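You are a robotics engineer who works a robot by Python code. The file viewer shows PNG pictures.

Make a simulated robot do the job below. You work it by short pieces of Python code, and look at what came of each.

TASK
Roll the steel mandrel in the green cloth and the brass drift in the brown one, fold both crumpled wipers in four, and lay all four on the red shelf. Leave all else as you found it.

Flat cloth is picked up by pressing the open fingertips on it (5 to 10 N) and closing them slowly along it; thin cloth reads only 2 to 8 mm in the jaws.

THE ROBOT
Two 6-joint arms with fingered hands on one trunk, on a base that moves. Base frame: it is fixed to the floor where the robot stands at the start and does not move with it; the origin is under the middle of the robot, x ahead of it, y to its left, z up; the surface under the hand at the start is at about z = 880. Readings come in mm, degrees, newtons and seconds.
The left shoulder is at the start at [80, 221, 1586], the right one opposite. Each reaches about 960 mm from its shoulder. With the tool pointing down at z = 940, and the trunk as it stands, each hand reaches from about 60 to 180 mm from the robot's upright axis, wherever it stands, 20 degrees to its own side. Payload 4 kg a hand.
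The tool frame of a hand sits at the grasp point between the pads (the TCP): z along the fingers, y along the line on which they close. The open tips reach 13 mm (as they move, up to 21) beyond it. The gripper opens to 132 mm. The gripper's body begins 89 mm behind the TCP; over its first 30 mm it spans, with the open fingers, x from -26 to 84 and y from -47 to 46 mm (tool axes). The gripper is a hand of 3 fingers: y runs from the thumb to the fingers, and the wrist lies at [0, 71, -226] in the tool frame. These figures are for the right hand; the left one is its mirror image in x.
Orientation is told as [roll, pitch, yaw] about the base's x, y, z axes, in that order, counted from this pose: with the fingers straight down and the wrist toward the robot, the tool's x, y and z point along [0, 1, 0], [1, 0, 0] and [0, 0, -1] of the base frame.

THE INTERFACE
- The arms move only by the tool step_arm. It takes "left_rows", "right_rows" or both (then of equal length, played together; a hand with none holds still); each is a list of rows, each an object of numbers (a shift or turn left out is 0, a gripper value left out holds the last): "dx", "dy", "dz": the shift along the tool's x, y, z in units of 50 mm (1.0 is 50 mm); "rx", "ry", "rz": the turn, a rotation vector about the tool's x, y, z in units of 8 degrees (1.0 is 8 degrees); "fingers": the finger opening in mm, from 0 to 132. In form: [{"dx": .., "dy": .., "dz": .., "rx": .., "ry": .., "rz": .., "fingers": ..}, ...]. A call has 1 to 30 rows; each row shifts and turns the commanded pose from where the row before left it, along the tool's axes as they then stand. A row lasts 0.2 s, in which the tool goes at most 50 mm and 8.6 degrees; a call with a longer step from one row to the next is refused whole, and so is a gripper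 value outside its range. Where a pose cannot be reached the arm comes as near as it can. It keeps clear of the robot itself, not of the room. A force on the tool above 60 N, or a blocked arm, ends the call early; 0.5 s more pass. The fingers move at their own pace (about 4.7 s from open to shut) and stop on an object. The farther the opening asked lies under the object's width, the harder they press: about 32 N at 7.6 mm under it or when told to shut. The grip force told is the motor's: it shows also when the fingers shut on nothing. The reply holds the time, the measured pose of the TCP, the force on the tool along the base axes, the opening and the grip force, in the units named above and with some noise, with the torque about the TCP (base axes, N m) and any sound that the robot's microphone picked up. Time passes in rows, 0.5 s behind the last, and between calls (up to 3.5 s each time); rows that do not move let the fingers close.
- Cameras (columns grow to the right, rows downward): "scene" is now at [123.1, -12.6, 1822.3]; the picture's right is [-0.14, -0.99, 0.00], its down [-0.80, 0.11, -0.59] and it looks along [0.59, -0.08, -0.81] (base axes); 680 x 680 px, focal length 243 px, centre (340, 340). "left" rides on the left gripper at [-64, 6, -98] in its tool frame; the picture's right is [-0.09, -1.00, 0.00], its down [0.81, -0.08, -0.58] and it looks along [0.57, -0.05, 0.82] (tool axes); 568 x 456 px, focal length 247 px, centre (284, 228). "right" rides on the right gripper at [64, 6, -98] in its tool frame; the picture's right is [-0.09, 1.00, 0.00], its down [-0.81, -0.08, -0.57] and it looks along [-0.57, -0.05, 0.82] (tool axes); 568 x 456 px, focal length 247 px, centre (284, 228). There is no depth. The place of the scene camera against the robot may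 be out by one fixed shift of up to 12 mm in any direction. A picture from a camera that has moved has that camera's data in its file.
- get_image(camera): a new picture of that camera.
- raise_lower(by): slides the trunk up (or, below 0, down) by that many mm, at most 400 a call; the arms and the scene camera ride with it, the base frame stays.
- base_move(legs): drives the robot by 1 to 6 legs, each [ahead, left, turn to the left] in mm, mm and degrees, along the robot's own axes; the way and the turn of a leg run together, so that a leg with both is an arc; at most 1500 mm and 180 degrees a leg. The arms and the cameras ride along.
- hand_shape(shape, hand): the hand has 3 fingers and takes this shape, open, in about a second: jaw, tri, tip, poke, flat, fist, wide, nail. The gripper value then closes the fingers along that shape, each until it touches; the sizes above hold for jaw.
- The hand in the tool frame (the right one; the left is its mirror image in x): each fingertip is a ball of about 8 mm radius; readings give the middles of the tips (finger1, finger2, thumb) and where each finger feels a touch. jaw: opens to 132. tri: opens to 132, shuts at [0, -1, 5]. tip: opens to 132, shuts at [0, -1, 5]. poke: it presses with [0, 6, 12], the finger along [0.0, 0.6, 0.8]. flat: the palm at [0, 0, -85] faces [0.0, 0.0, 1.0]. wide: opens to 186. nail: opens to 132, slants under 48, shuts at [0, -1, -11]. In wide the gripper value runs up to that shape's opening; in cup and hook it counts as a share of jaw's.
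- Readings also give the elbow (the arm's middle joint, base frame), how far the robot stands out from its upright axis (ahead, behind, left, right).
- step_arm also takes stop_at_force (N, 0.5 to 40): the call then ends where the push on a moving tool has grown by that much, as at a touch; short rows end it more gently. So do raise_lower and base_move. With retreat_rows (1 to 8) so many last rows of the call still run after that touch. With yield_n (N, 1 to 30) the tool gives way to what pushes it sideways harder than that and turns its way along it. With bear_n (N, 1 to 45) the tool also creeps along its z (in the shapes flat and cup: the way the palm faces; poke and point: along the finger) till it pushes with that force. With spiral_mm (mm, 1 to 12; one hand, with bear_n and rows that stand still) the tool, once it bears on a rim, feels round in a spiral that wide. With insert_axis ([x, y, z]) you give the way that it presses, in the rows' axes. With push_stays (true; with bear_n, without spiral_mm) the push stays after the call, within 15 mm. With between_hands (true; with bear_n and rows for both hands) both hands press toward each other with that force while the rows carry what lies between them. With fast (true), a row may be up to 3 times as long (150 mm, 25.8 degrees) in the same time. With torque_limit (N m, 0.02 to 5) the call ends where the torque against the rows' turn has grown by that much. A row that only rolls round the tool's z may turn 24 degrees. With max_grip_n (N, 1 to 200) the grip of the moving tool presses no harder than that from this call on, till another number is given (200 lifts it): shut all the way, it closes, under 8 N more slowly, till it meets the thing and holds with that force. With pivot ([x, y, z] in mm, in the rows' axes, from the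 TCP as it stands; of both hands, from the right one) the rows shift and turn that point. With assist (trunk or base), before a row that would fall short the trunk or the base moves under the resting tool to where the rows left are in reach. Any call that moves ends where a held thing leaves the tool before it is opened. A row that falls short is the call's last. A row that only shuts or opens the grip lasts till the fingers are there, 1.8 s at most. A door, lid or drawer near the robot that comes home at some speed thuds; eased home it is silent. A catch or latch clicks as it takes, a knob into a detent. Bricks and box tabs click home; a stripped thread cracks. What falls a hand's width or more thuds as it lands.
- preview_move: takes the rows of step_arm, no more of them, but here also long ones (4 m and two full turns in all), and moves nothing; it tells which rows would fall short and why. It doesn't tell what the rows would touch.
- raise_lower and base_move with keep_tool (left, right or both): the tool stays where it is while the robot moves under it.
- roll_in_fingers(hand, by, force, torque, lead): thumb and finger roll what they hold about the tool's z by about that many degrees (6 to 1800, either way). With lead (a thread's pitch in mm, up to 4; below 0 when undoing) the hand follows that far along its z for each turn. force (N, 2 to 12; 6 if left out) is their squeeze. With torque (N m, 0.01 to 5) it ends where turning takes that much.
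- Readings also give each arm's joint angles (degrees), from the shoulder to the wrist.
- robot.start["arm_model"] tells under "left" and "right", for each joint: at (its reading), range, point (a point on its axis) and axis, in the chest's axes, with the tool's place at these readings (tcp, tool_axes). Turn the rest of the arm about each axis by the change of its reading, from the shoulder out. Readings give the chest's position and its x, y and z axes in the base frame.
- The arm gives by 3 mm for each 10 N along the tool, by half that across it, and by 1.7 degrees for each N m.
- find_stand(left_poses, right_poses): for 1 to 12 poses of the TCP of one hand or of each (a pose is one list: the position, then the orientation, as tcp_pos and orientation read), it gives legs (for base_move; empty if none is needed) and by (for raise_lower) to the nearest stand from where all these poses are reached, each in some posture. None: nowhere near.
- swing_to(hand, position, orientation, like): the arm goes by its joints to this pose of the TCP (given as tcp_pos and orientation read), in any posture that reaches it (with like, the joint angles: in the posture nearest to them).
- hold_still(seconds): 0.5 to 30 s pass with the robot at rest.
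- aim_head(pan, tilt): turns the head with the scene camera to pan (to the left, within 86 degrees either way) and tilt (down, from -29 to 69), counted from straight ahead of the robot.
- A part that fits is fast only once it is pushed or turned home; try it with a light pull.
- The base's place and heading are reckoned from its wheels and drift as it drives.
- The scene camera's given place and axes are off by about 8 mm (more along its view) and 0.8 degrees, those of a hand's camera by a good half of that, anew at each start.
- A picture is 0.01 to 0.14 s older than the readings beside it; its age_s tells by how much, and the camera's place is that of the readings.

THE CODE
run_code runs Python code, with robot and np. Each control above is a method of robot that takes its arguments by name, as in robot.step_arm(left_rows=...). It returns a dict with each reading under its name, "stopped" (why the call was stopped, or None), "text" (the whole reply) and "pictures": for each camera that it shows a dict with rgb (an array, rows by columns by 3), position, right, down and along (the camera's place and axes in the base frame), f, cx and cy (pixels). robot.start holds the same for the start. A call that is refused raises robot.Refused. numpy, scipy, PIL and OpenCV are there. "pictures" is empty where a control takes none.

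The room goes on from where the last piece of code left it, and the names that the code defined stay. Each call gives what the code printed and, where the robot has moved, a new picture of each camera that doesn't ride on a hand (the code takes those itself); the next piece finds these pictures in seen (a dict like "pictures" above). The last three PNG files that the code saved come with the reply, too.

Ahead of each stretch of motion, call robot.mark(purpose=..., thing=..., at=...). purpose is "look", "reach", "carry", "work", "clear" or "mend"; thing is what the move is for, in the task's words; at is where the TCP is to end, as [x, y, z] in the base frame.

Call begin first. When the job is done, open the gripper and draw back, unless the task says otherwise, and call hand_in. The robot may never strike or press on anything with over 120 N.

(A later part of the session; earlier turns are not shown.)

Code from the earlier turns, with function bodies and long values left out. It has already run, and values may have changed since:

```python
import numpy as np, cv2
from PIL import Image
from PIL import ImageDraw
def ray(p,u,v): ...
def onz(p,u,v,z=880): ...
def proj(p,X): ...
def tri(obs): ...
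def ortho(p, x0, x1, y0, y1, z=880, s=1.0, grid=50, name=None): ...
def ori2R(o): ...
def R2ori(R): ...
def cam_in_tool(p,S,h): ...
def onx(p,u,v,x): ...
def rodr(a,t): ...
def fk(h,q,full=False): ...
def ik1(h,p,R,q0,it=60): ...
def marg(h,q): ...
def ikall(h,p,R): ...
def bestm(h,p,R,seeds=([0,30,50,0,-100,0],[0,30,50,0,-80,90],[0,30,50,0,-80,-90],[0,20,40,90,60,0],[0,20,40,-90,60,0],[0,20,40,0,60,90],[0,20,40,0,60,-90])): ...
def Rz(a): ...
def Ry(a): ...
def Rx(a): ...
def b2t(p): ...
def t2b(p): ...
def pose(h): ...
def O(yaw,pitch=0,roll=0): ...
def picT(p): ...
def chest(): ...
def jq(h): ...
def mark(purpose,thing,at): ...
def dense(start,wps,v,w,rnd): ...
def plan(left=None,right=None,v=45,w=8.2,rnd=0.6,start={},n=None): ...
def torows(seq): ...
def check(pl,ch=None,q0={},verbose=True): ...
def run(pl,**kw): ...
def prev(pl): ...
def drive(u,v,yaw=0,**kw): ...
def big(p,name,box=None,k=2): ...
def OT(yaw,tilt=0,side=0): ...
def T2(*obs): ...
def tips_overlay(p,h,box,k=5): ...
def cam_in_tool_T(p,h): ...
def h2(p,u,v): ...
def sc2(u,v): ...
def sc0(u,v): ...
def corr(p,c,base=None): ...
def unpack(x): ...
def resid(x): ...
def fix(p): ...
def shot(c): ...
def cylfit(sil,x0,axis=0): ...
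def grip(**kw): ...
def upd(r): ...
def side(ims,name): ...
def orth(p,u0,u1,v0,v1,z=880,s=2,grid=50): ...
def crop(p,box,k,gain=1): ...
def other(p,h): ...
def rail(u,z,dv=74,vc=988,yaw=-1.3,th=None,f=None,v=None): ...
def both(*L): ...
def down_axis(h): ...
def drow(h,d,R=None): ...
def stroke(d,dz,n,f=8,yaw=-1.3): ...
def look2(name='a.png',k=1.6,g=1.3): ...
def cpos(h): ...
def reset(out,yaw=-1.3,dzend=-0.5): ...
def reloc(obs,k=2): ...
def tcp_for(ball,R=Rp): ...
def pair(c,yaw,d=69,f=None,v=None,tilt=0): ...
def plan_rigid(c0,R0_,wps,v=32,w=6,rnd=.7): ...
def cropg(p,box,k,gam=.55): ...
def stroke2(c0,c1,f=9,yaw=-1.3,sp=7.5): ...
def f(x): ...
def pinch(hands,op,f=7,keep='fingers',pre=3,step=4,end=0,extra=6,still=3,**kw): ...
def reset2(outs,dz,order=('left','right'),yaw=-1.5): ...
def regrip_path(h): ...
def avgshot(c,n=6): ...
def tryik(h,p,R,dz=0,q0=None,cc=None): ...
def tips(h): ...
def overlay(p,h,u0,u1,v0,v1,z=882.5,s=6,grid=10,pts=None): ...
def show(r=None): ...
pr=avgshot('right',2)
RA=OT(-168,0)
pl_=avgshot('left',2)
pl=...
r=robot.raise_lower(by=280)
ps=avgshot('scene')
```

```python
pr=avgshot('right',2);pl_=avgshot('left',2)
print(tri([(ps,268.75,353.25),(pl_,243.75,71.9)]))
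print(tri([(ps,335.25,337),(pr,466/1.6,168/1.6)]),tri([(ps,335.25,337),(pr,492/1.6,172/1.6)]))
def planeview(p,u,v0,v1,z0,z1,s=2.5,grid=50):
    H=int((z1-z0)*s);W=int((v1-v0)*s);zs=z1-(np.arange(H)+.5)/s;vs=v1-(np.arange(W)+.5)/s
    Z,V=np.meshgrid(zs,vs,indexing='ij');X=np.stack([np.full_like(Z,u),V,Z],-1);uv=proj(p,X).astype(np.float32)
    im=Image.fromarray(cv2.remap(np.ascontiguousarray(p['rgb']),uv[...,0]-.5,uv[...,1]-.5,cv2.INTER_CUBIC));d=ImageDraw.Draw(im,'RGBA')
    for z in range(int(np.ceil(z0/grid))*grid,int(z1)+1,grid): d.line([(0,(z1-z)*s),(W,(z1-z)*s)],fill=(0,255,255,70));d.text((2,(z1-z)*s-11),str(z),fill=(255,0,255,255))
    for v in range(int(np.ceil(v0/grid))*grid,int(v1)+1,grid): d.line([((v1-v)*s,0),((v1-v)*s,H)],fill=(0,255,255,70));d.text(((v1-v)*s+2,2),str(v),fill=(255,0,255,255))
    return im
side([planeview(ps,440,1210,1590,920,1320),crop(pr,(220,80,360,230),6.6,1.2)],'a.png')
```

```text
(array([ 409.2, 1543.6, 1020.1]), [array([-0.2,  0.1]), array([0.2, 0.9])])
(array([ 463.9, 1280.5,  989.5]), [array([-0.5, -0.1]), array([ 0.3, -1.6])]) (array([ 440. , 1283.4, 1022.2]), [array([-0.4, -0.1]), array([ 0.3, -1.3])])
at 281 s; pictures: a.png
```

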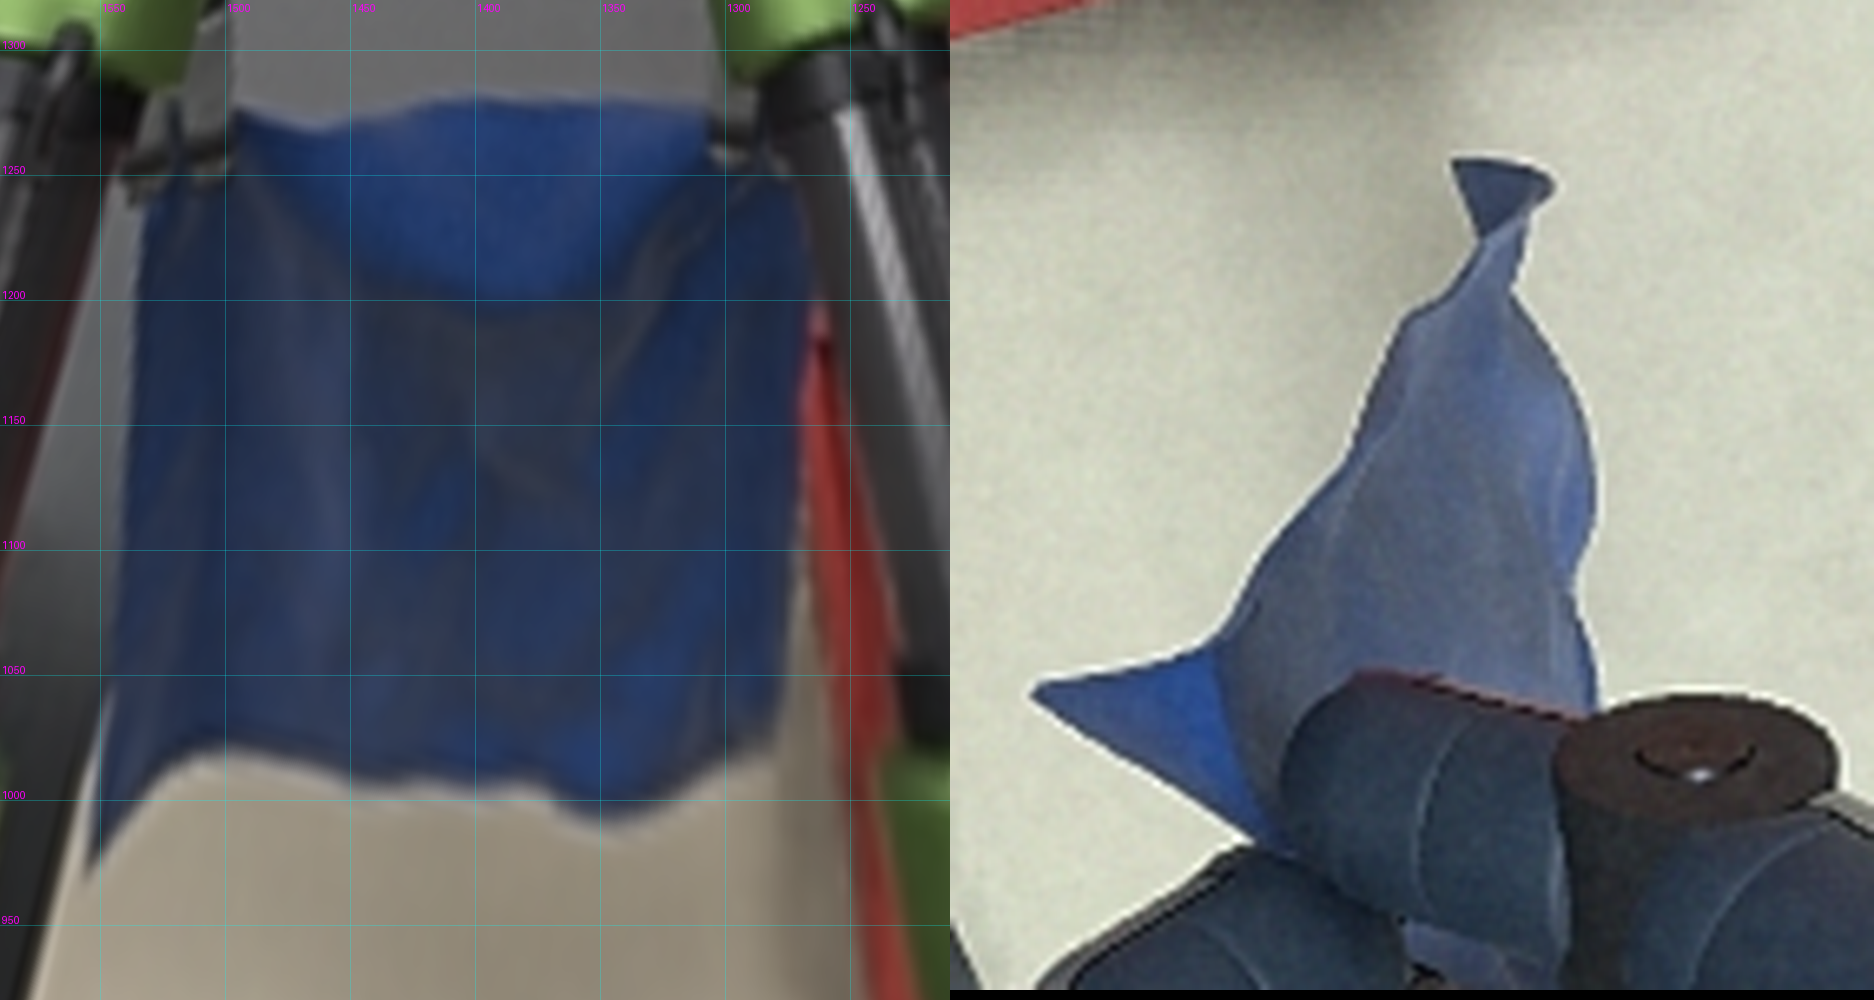

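```python
def LR(u,z,vc,d,tilt=8,yl=-170,yr=175,v=None,f=None,ul=0):
    return dict(left=([u+ul,vc+d,z],OT(yl,tilt),f)+((v,) if v else ()),right=([u-ul,vc-d,z],OT(yr,tilt),f)+((v,) if v else ()))
pl=plan(**both(LR(500,1185,1400,121,8,-168,173,24),LR(480,1140,1400,121,10,-168,173,22),LR(340,1040,1400,121,12,-170,175,26),LR(150,945,1400,121,12,-172,177,26)),rnd=.8)
check(pl);print(pl['left'][-1][0])
mark('work','blue wiper',[150,1400,945])
run(pl)
ps=avgshot('scene');orth(ps,80,560,1180,1620,882,2.2).save('a.png')
look2('h.png')
```

```text
left rows 26 err 0.0 margin 11.9 jump 4 qend [ -22  -23  107  -36  -42 -130] wrist [  35. 1511. 1146.]
right rows 26 err 0.0 margin 10.2 jump 5 qend [ -32  -19  104  -37  -44 -129] wrist [  34. 1283. 1146.]
arm gap 203
[ 150. 1521.  945.]
t 286.9 stopped: None
left [ 151.1 1519.6  945.3] [   2.1   11.9 -171.5] open 7.8 grip 32.1 F [0.6, -1.4, 1.2] q [ -22  -24  108  -36  -42 -130]
right [ 150.7 1279.   946.6] [ -0.6  12.  176.9] open 2.6 grip 14.4 F [0.6, -0.4, -0.2] q [ -32  -19  105  -37  -45 -130]
chest [-254.7 1381.3 1581.6] -1.8
at 287 s; pictures: scene, a.png, h.png
```

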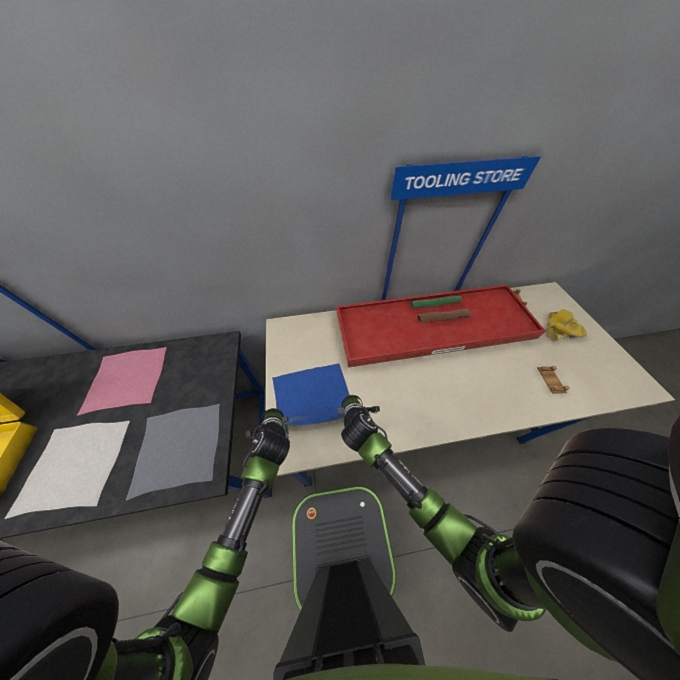

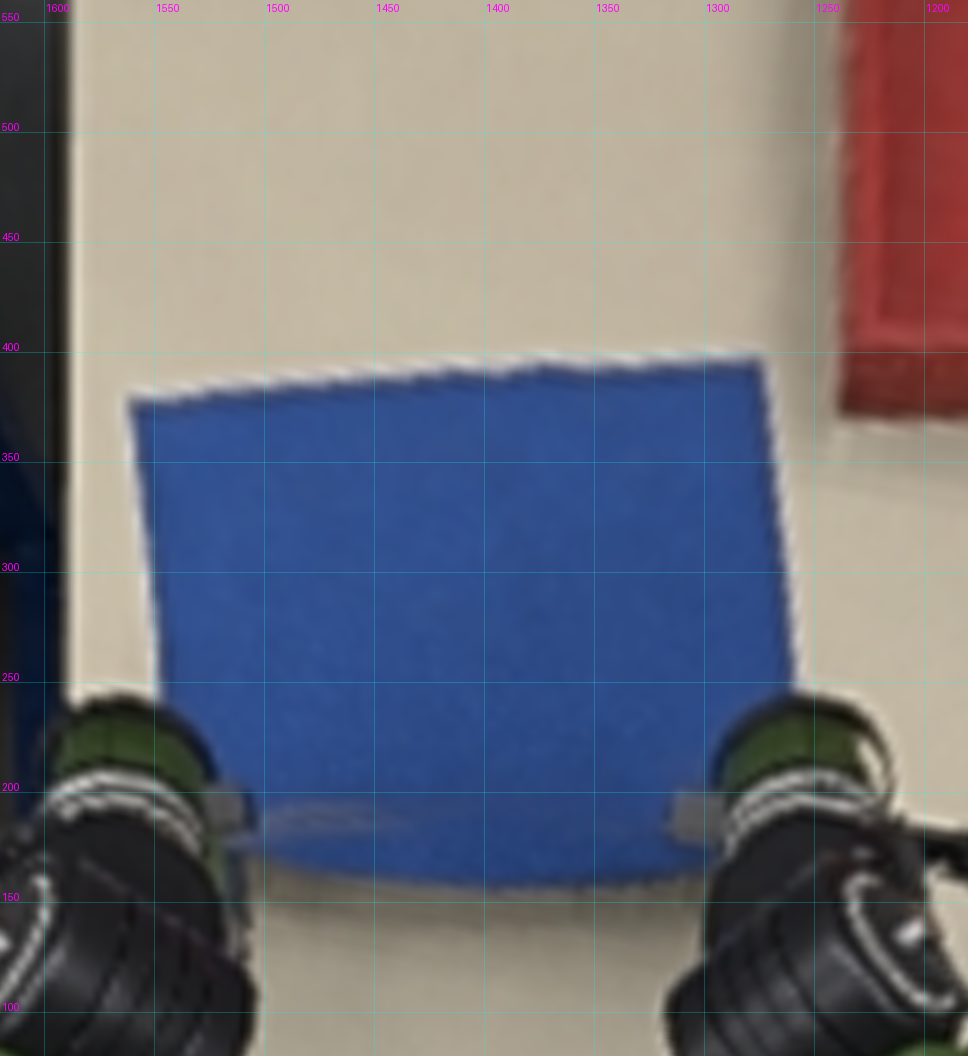

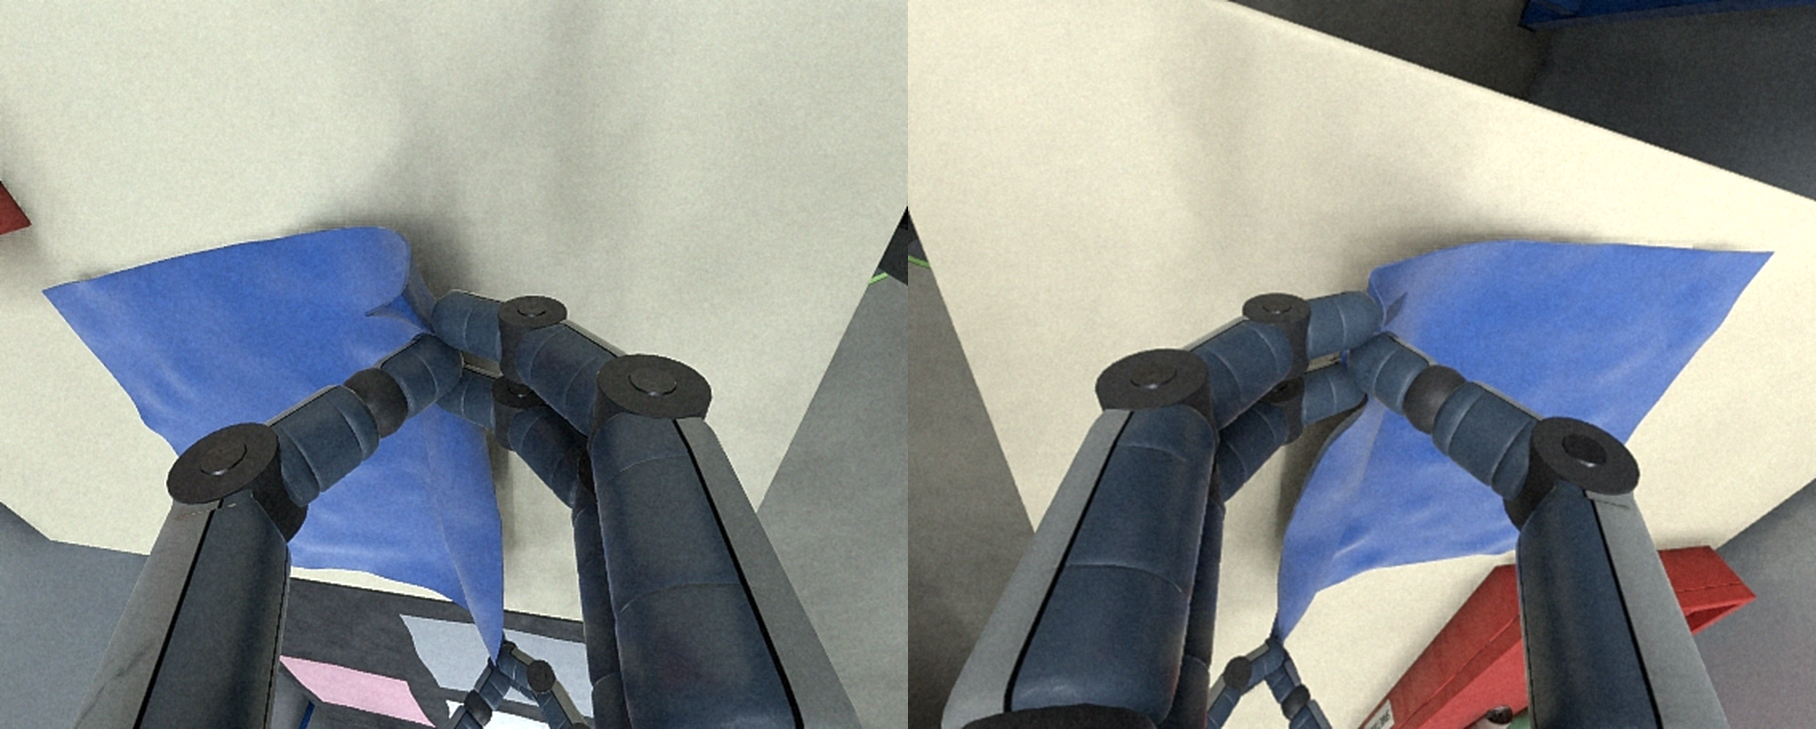

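```python
pr=avgshot('right',2);pl_=avgshot('left',2)
CR=onz(pr,43/1.6,291/1.6,882.5);CL=onz(pl_,866/1.6,252/1.6,882.5);print(CR,CL,np.linalg.norm(CR-CL))
t=(CL-CR)/np.linalg.norm(CL-CR);nn=np.array([t[1],-t[0],0]);print(np.degrees(np.arctan2(nn[1],nn[0])))
TL=CL-39*nn-18*t;TR=CR-35*nn+24*t;print(TL,TR)
def at(P,back,z): 
    q=P-back*nn;return [q[0],q[1],z]
pl=plan(left=[(at(TL,150,972),OT(-173,8),None,16),(at(TL,98,982),OT(-174,4),None,16),(at(TL,40,945),OT(-174,0),None,16),(at(TL,0,906),OT(-174,0),None,12)],
        right=[(at(TR,154,972),OT(180,8),None,16),(at(TR,100,982),OT(182,4),None,16),(at(TR,40,945),OT(183,0),None,16),(at(TR,0,906),OT(183,0),None,12)],rnd=.7)
check(pl);prev(pl)
```

```text
[ 395.3 1275.   882.5] [ 376.2 1564.   882.5] 289.6352613039587
3.7845506031757545
[ 338.5 1543.4  882.5] [ 358.8 1296.6  882.5]
left rows 20 err 0.0 margin 12.3 jump 6 qend [  -6   12   68  -14  -42 -159] wrist [ 268. 1536. 1127.]
right rows 20 err 0.0 margin 11.0 jump 5 qend [ -18   21   55  -14  -37 -159] wrist [ 288. 1293. 1127.]
arm gap 227
every row is in reach
left fingertips at the last pose, as now bent (base frame): [[958.0, 1101.0, 904.0], [956.0, 1077.0, 904.0], [966.0, 1089.0, 907.0]]
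right fingertips at the last pose, as now bent (base frame): [[955.0, 830.0, 902.0], [959.0, 854.0, 903.0], [966.0, 842.0, 906.0]]
at 287 s; pictures: scene
```

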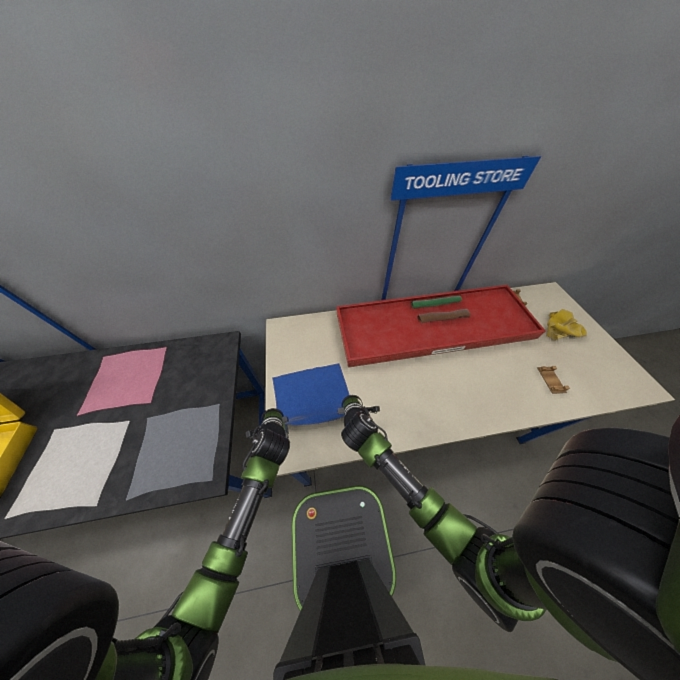

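```python
mark('work','blue wiper',[349,1420,897])
run(pl)
ps=avgshot('scene');orth(ps,150,480,1200,1620,882,2.2).save('a.png')
look2('h.png')
```

```text
t 291.3 stopped: None
left [ 338.5 1543.3  906.1] [  -0.3    0.2 -174.1] open 7.8 grip 32.6 F [-0.6, -2.0, 0.5] q [  -7   10   71  -14  -43 -159]
right [ 359.  1296.7  906. ] [   0.     0.1 -177.1] open 1.4 grip 14.1 F [-0.8, 1.3, -0.2] q [ -18   19   59  -13  -39 -159]
chest [-252.  1381.5 1581.6] -1.8
at 291 s; pictures: scene, a.png, h.png
```

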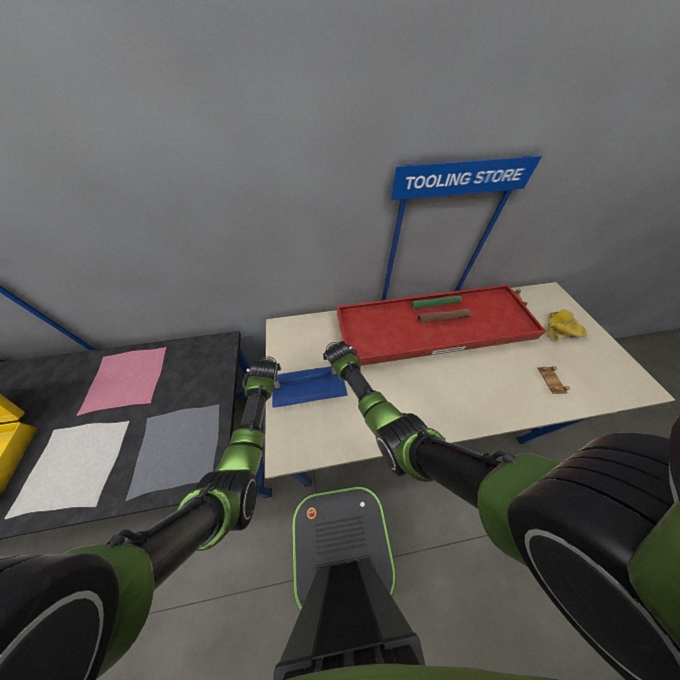

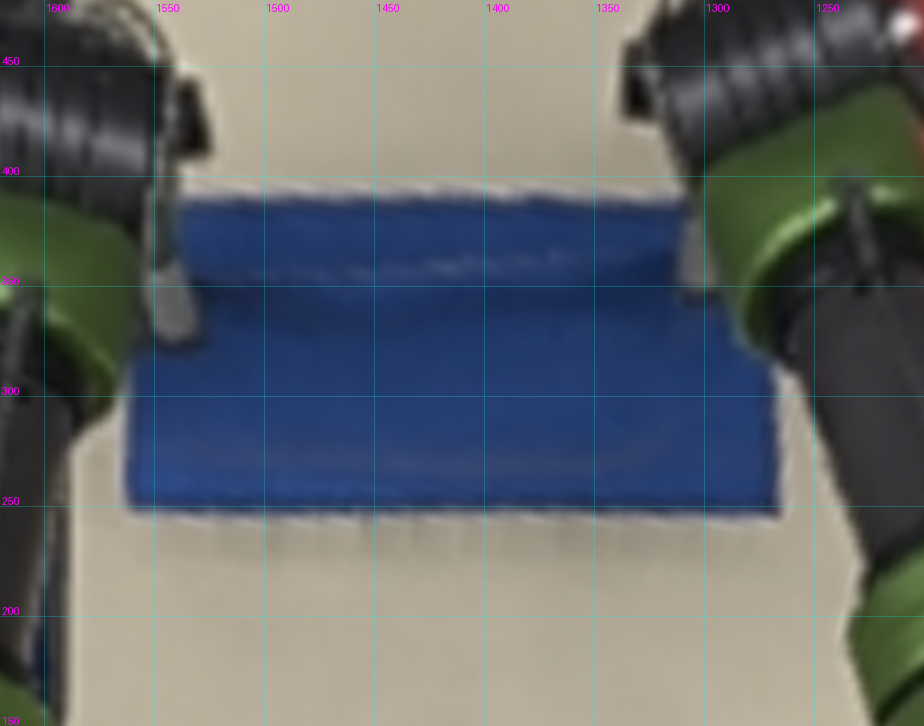

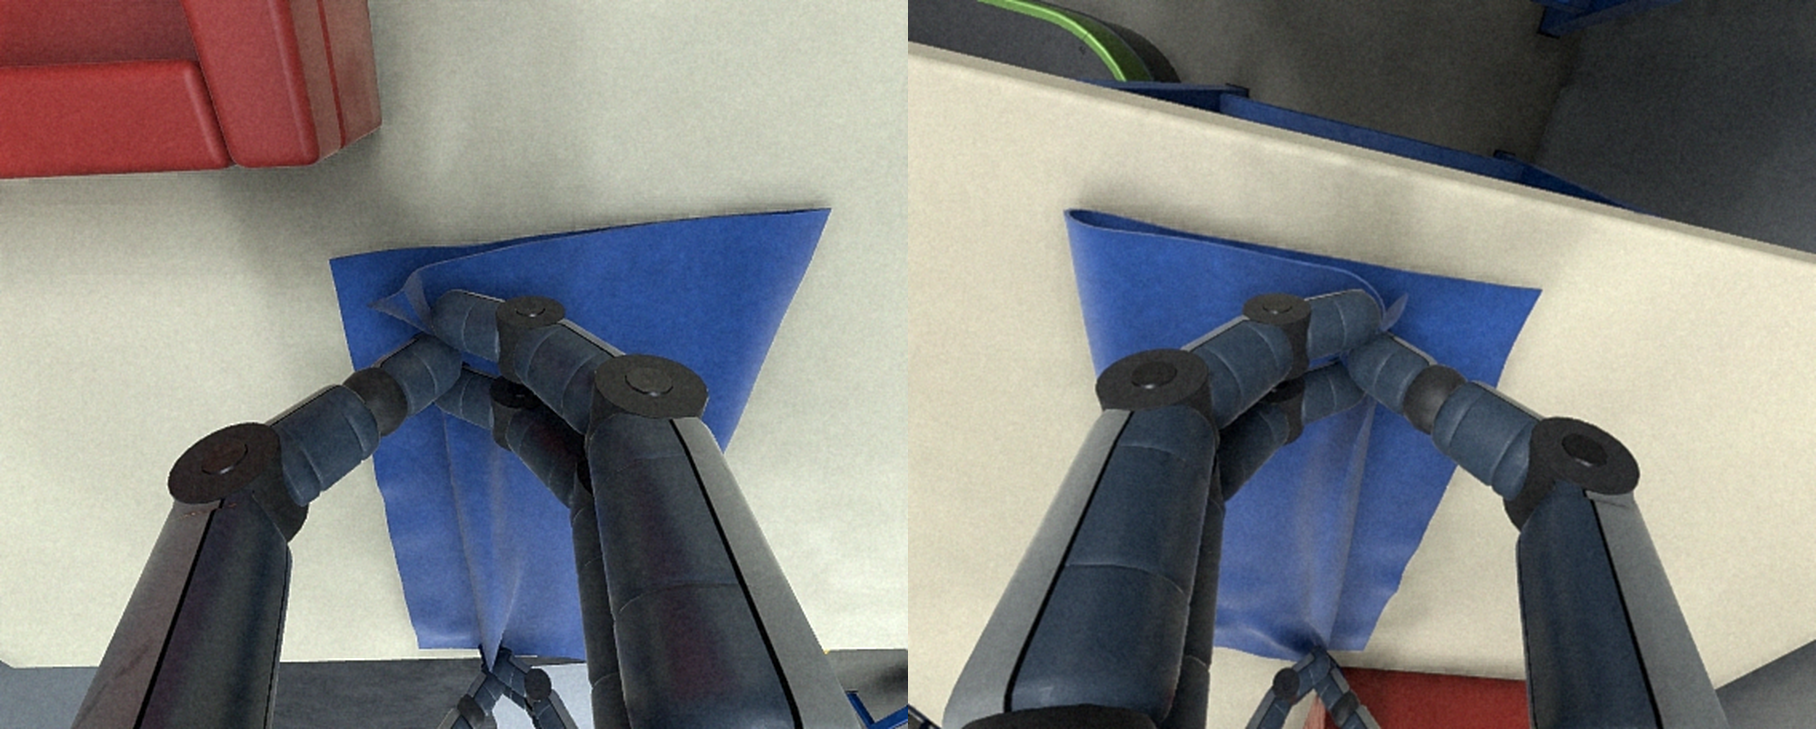

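```python
pr=avgshot('right',2);pl_=avgshot('left',2)
CR=onz(pr,330/1.6,260/1.6,882.5);CL=onz(pl_,633/1.6,290/1.6,882.5);print(CR,CL,np.linalg.norm(CR-CL))
KR=onz(pr,830/1.6,208/1.6,885);KL=onz(pl_,158/1.6,214/1.6,887);print(KR,KL)
side([overlay(pr,'right',230,410,1240,1360,s=5),overlay(pl_,'left',230,410,1480,1600,s=5)],'a.png')
side([crop(pr,(190,120,370,280),5,1.3),crop(pl_,(230,120,410,280),5,1.3)],'b.png')
```

```text
[ 392.7 1274.5  882.5] [ 389.7 1564.4  882.5] 289.9711230895871
[ 253.2 1265.3  885. ] [ 247.8 1561.   887. ]
at 291 s; pictures: a.png, b.png
```

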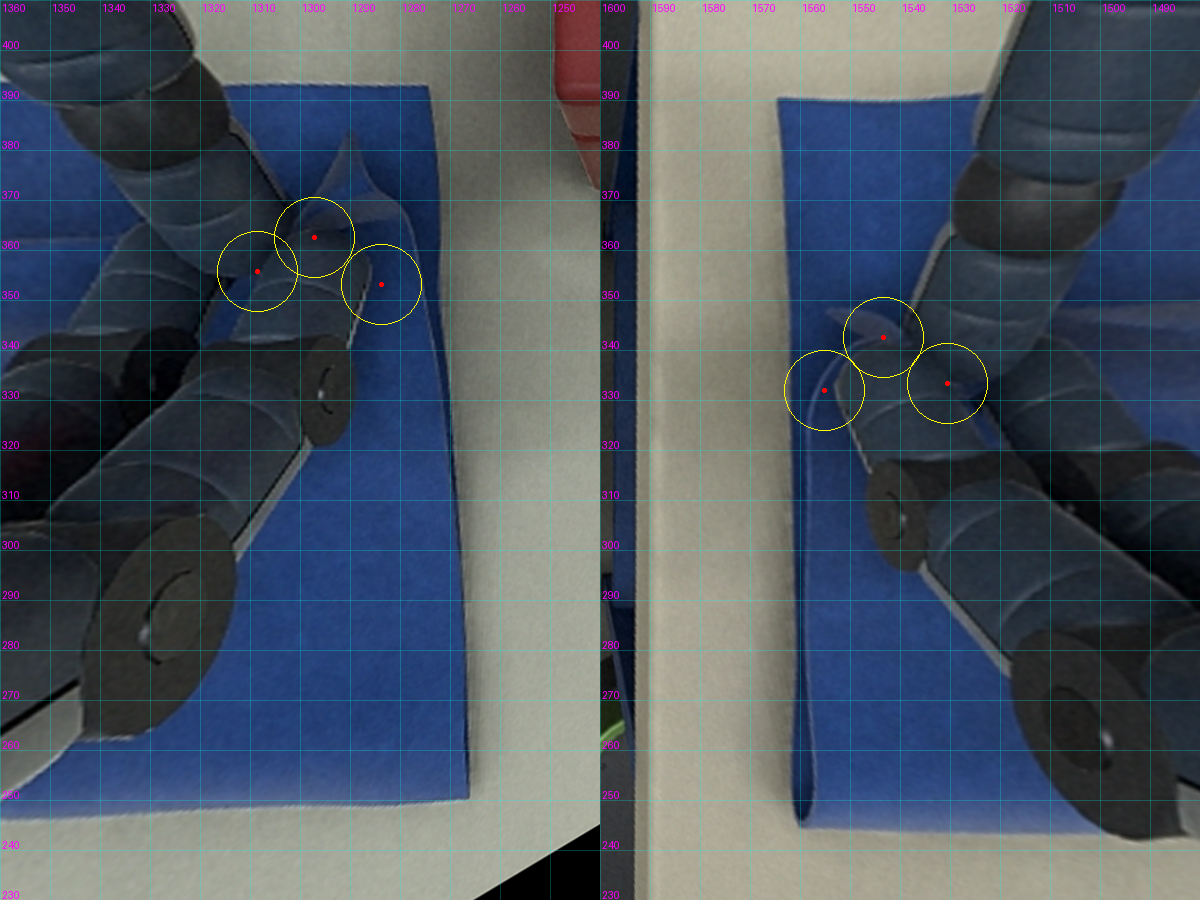

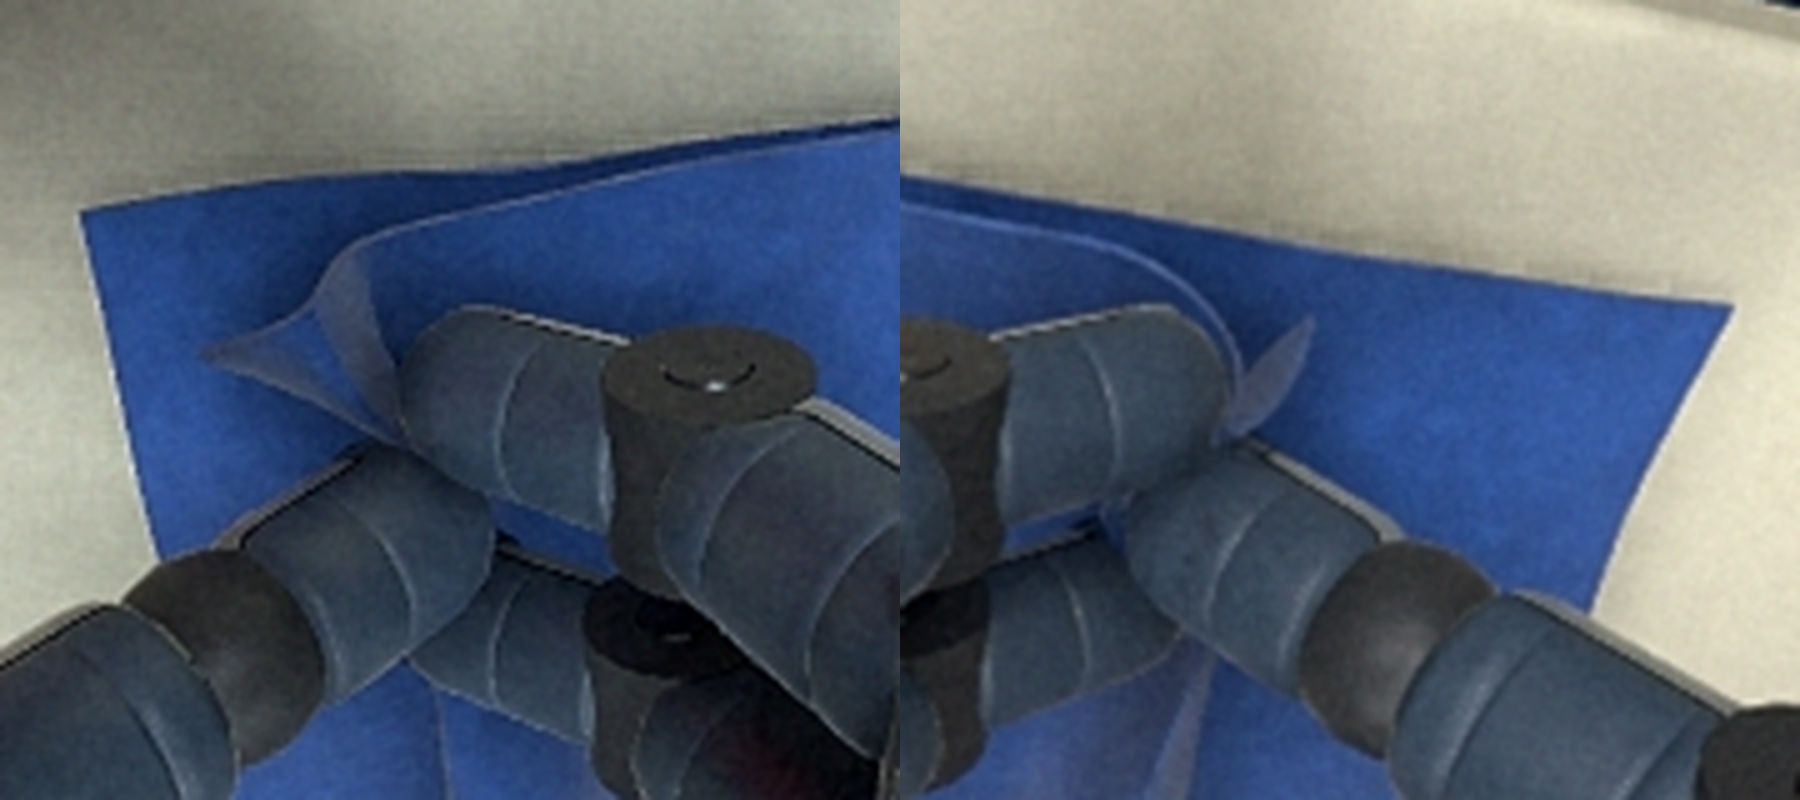

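```python
pl=plan(left=[([352,1544,904],None,None,7),([357,1544.5,899],None,None,5)],right=[([359,1296.5,899],None,None,3)],rnd=.4)
run(pl)
mark('clear','blue wiper',[372,1420,900])
rows={}
for h in('left','right'):
    n=7;rows[h+'_rows']=[{'dy':-12/n/50,'fingers':round(4+(28-4)*(i+1)/n,1)} for i in range(n)]+[{}]
r=robot.step_arm(**rows);show(r)
pr=avgshot('right',2);pl_=avgshot('left',2)
side([crop(pr,(150,100,390,300),3.75,1.3),crop(pl_,(200,100,440,300),3.75,1.3)],'b.png')
```

```text
t 293.2 stopped: None
left [ 356.9 1544.2  899.4] [  -0.2    0.2 -174.1] open 7.8 grip 31.8 F [-0.9, -1.9, 1.4] q [  -6   14   65  -14  -41 -159]
right [ 359.1 1296.7  899.6] [  -0.1    0.1 -177.1] open 0.7 grip 31.9 F [-0.1, 1.7, 2.6] q [ -18   20   57  -14  -38 -159]
chest [-252.2 1381.5 1581.6] -1.8
t 295.1 stopped: None
left [ 368.9 1545.7  898.9] [  -0.3    0.2 -174.1] open 26.8 grip 0.1 F [-0.4, -0.7, 0.7] q [  -6   16   62  -14  -40 -159]
right [ 370.8 1297.4  898.9] [   0.     0.  -177.1] open 27.0 grip 0.1 F [-1.1, -0.4, 0.2] q [ -18   22   53  -14  -37 -159]
chest [-251.5 1381.4 1581.6] -1.8
at 295 s; pictures: scene, b.png
```

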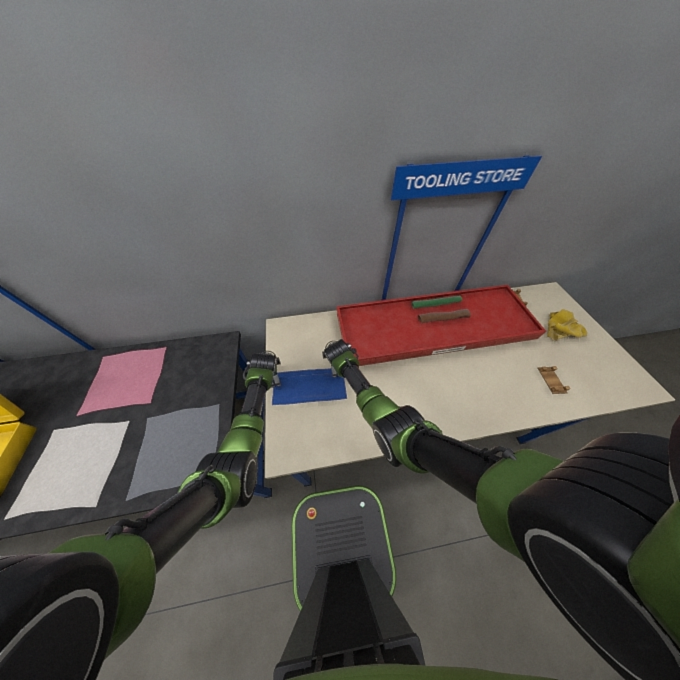

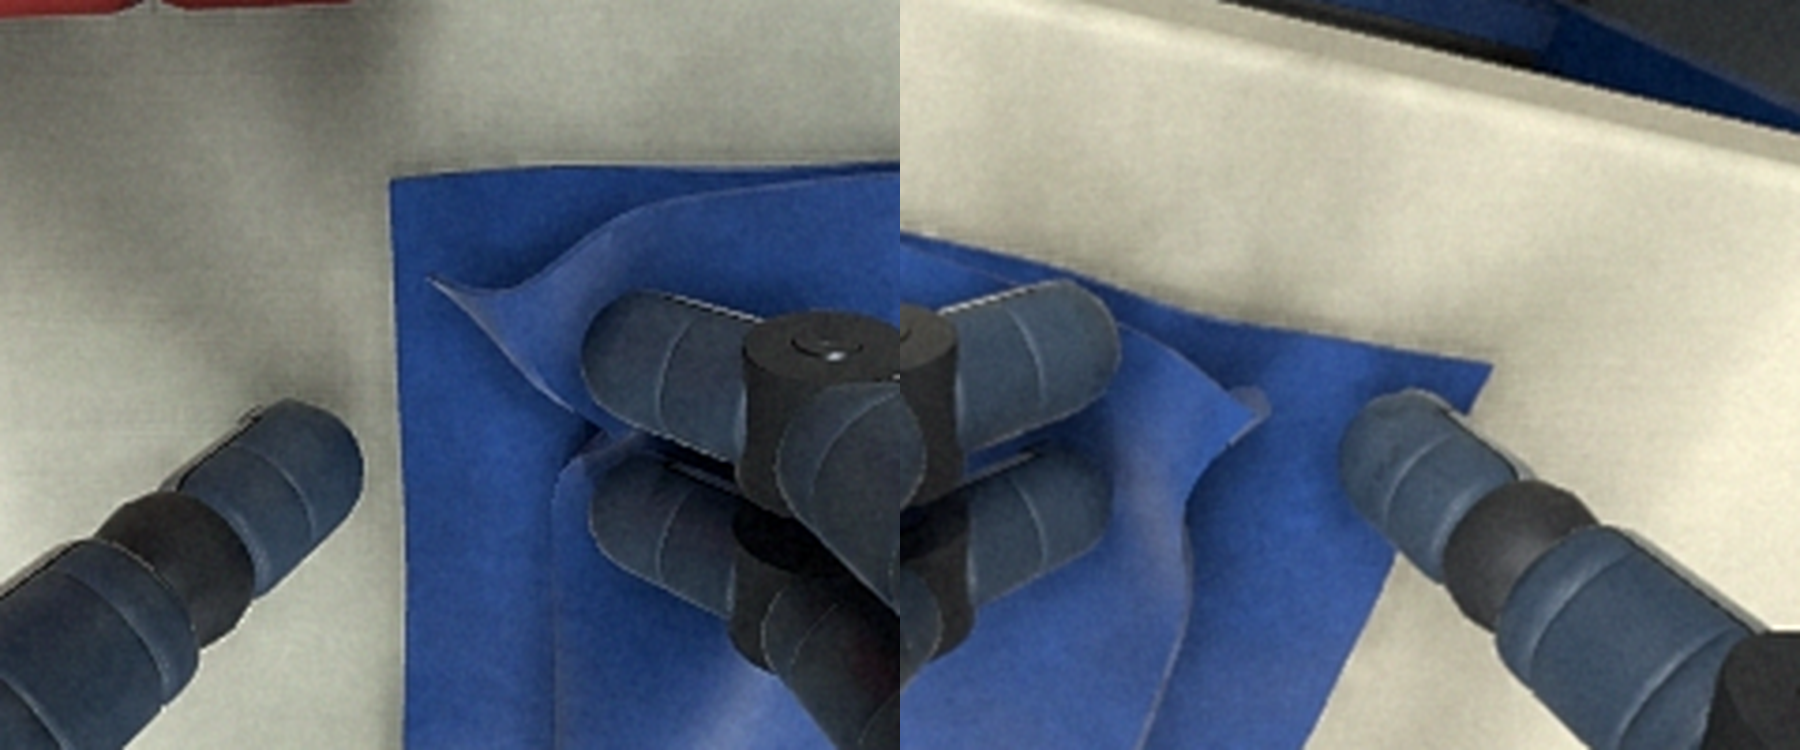

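```python
L0=pose('left')[0];R0_=pose('right')[0]
mark('work','blue wiper',[400,1420,915])
pl=plan(left=[(L0+[14,1,0.5],None,None,5),(L0+[30,2,4],None,None,7),(L0+[36,2,25],None,None,14)],right=[(R0_+[12,-2,0.5],None,None,5),(R0_+[26,-3,4],None,None,7),(R0_+[30,0,25],None,None,14)],rnd=.4)
check(pl);run(pl)
pr=avgshot('right',2);pl_=avgshot('left',2)
side([crop(pr,(0,0,568,456),1.6,1.3),crop(pl_,(0,0,568,456),1.6,1.3)],'h.png')
side([orth(pr,230,420,1240,1420,883,4,grid=10),orth(pl_,230,420,1420,1600,883,4,grid=10)],'a.png')
```

```text
left rows 9 err 0.0 margin 11.9 jump 3 qend [  -5   23   55  -13  -40 -160] wrist [ 334. 1539. 1144.]
right rows 9 err 0.0 margin 11.7 jump 4 qend [ -17   28   46  -13  -36 -160] wrist [ 330. 1294. 1145.]
arm gap 243
t 297.2 stopped: None
left [ 405.2 1547.7  923.3] [  -0.3    0.2 -174.1] open 26.9 grip 0.1 F [-0.1, -0.2, -0.1] q [  -5   22   58  -13  -41 -161]
right [ 401.6 1297.8  923.6] [   0.     0.1 -177.1] open 27.2 grip 0.1 F [-0.3, -0.3, -0.4] q [ -17   27   50  -13  -38 -161]
chest [-251.3 1381.5 1581.6] -1.8
at 297 s; pictures: scene, h.png, a.png
```

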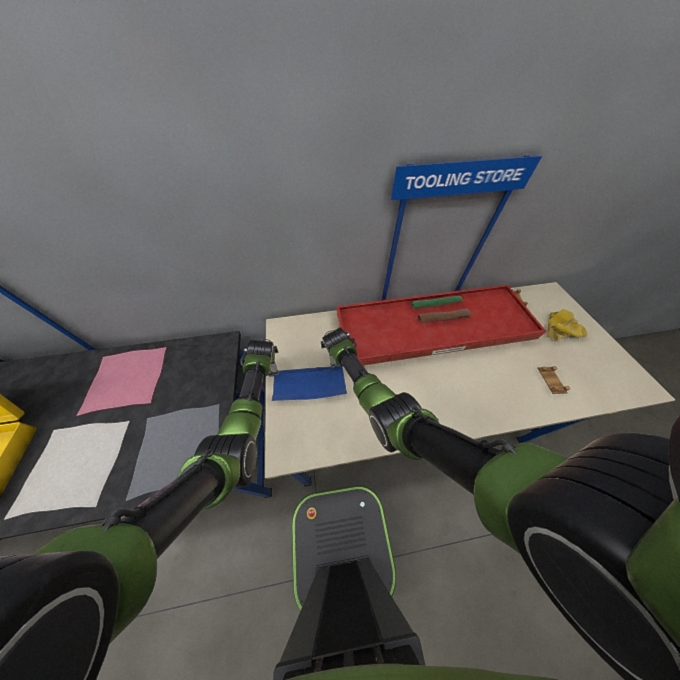

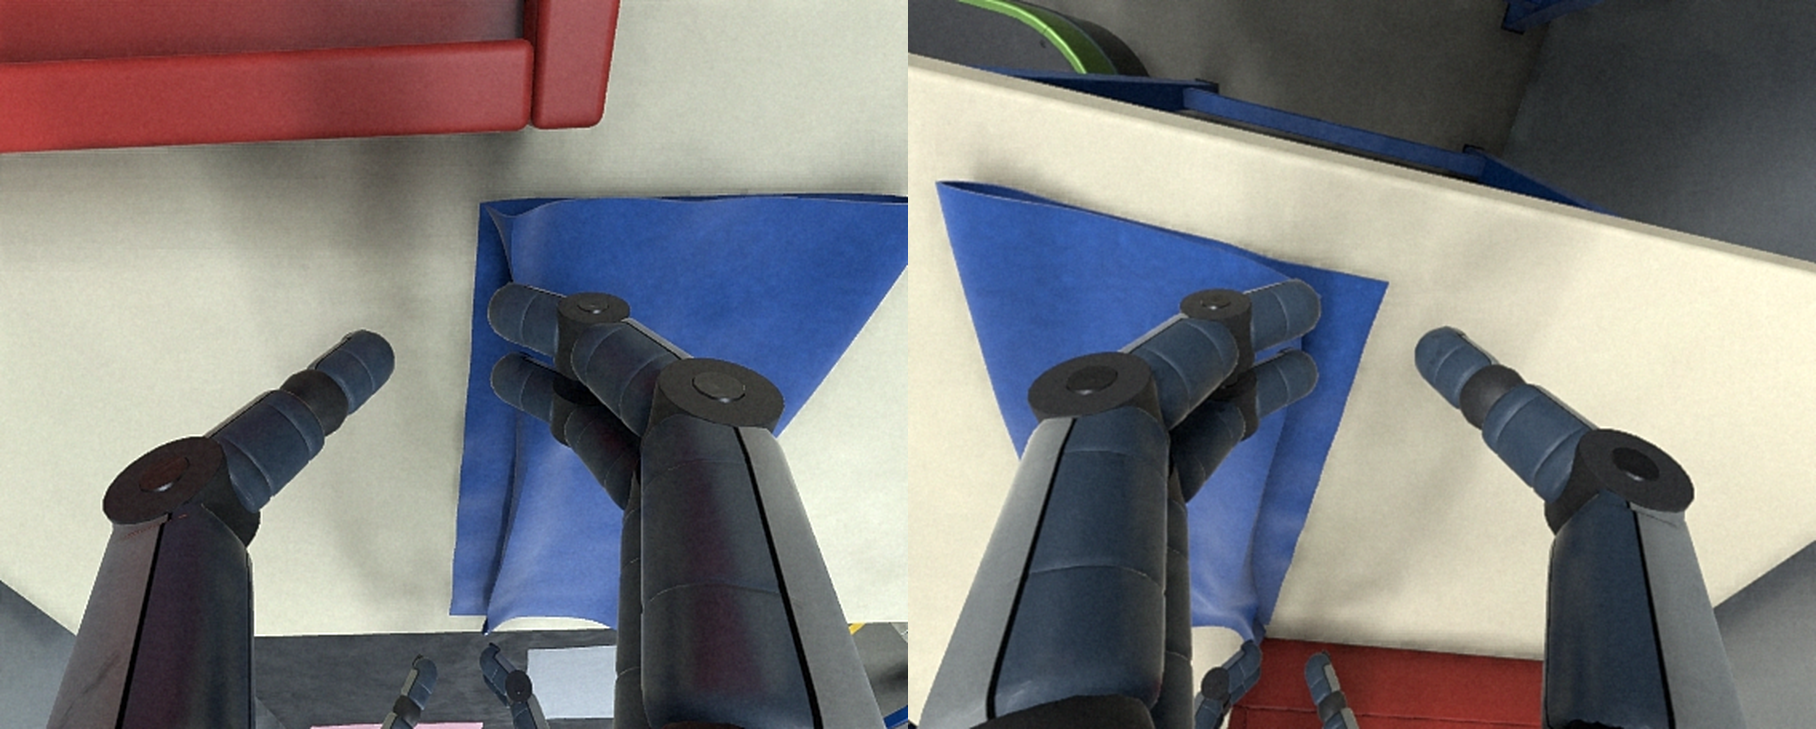

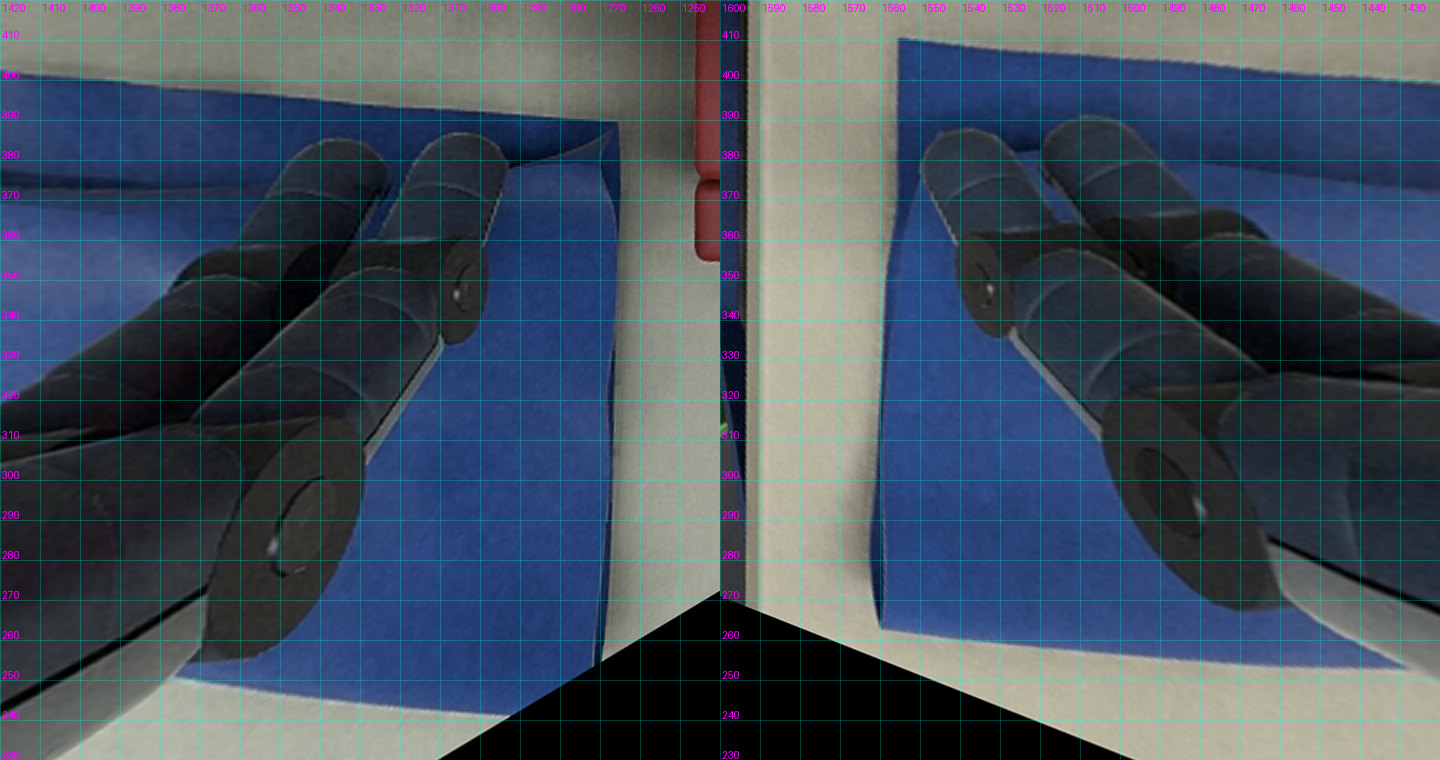

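```python
pr=avgshot('right',4);pl_=avgshot('left',4);ps=avgshot('scene')
side([crop(pr,(230,340,400,456),5.3,1.4),crop(pl_,(130,340,300,456),5.3,1.2)],'b.png')
side([crop(pl_,(170,130,340,290),5.3,1.4),orth(ps,200,450,1230,1600,883,2.6)],'a.png')
```

```text
at 297 s; pictures: b.png, a.png
```

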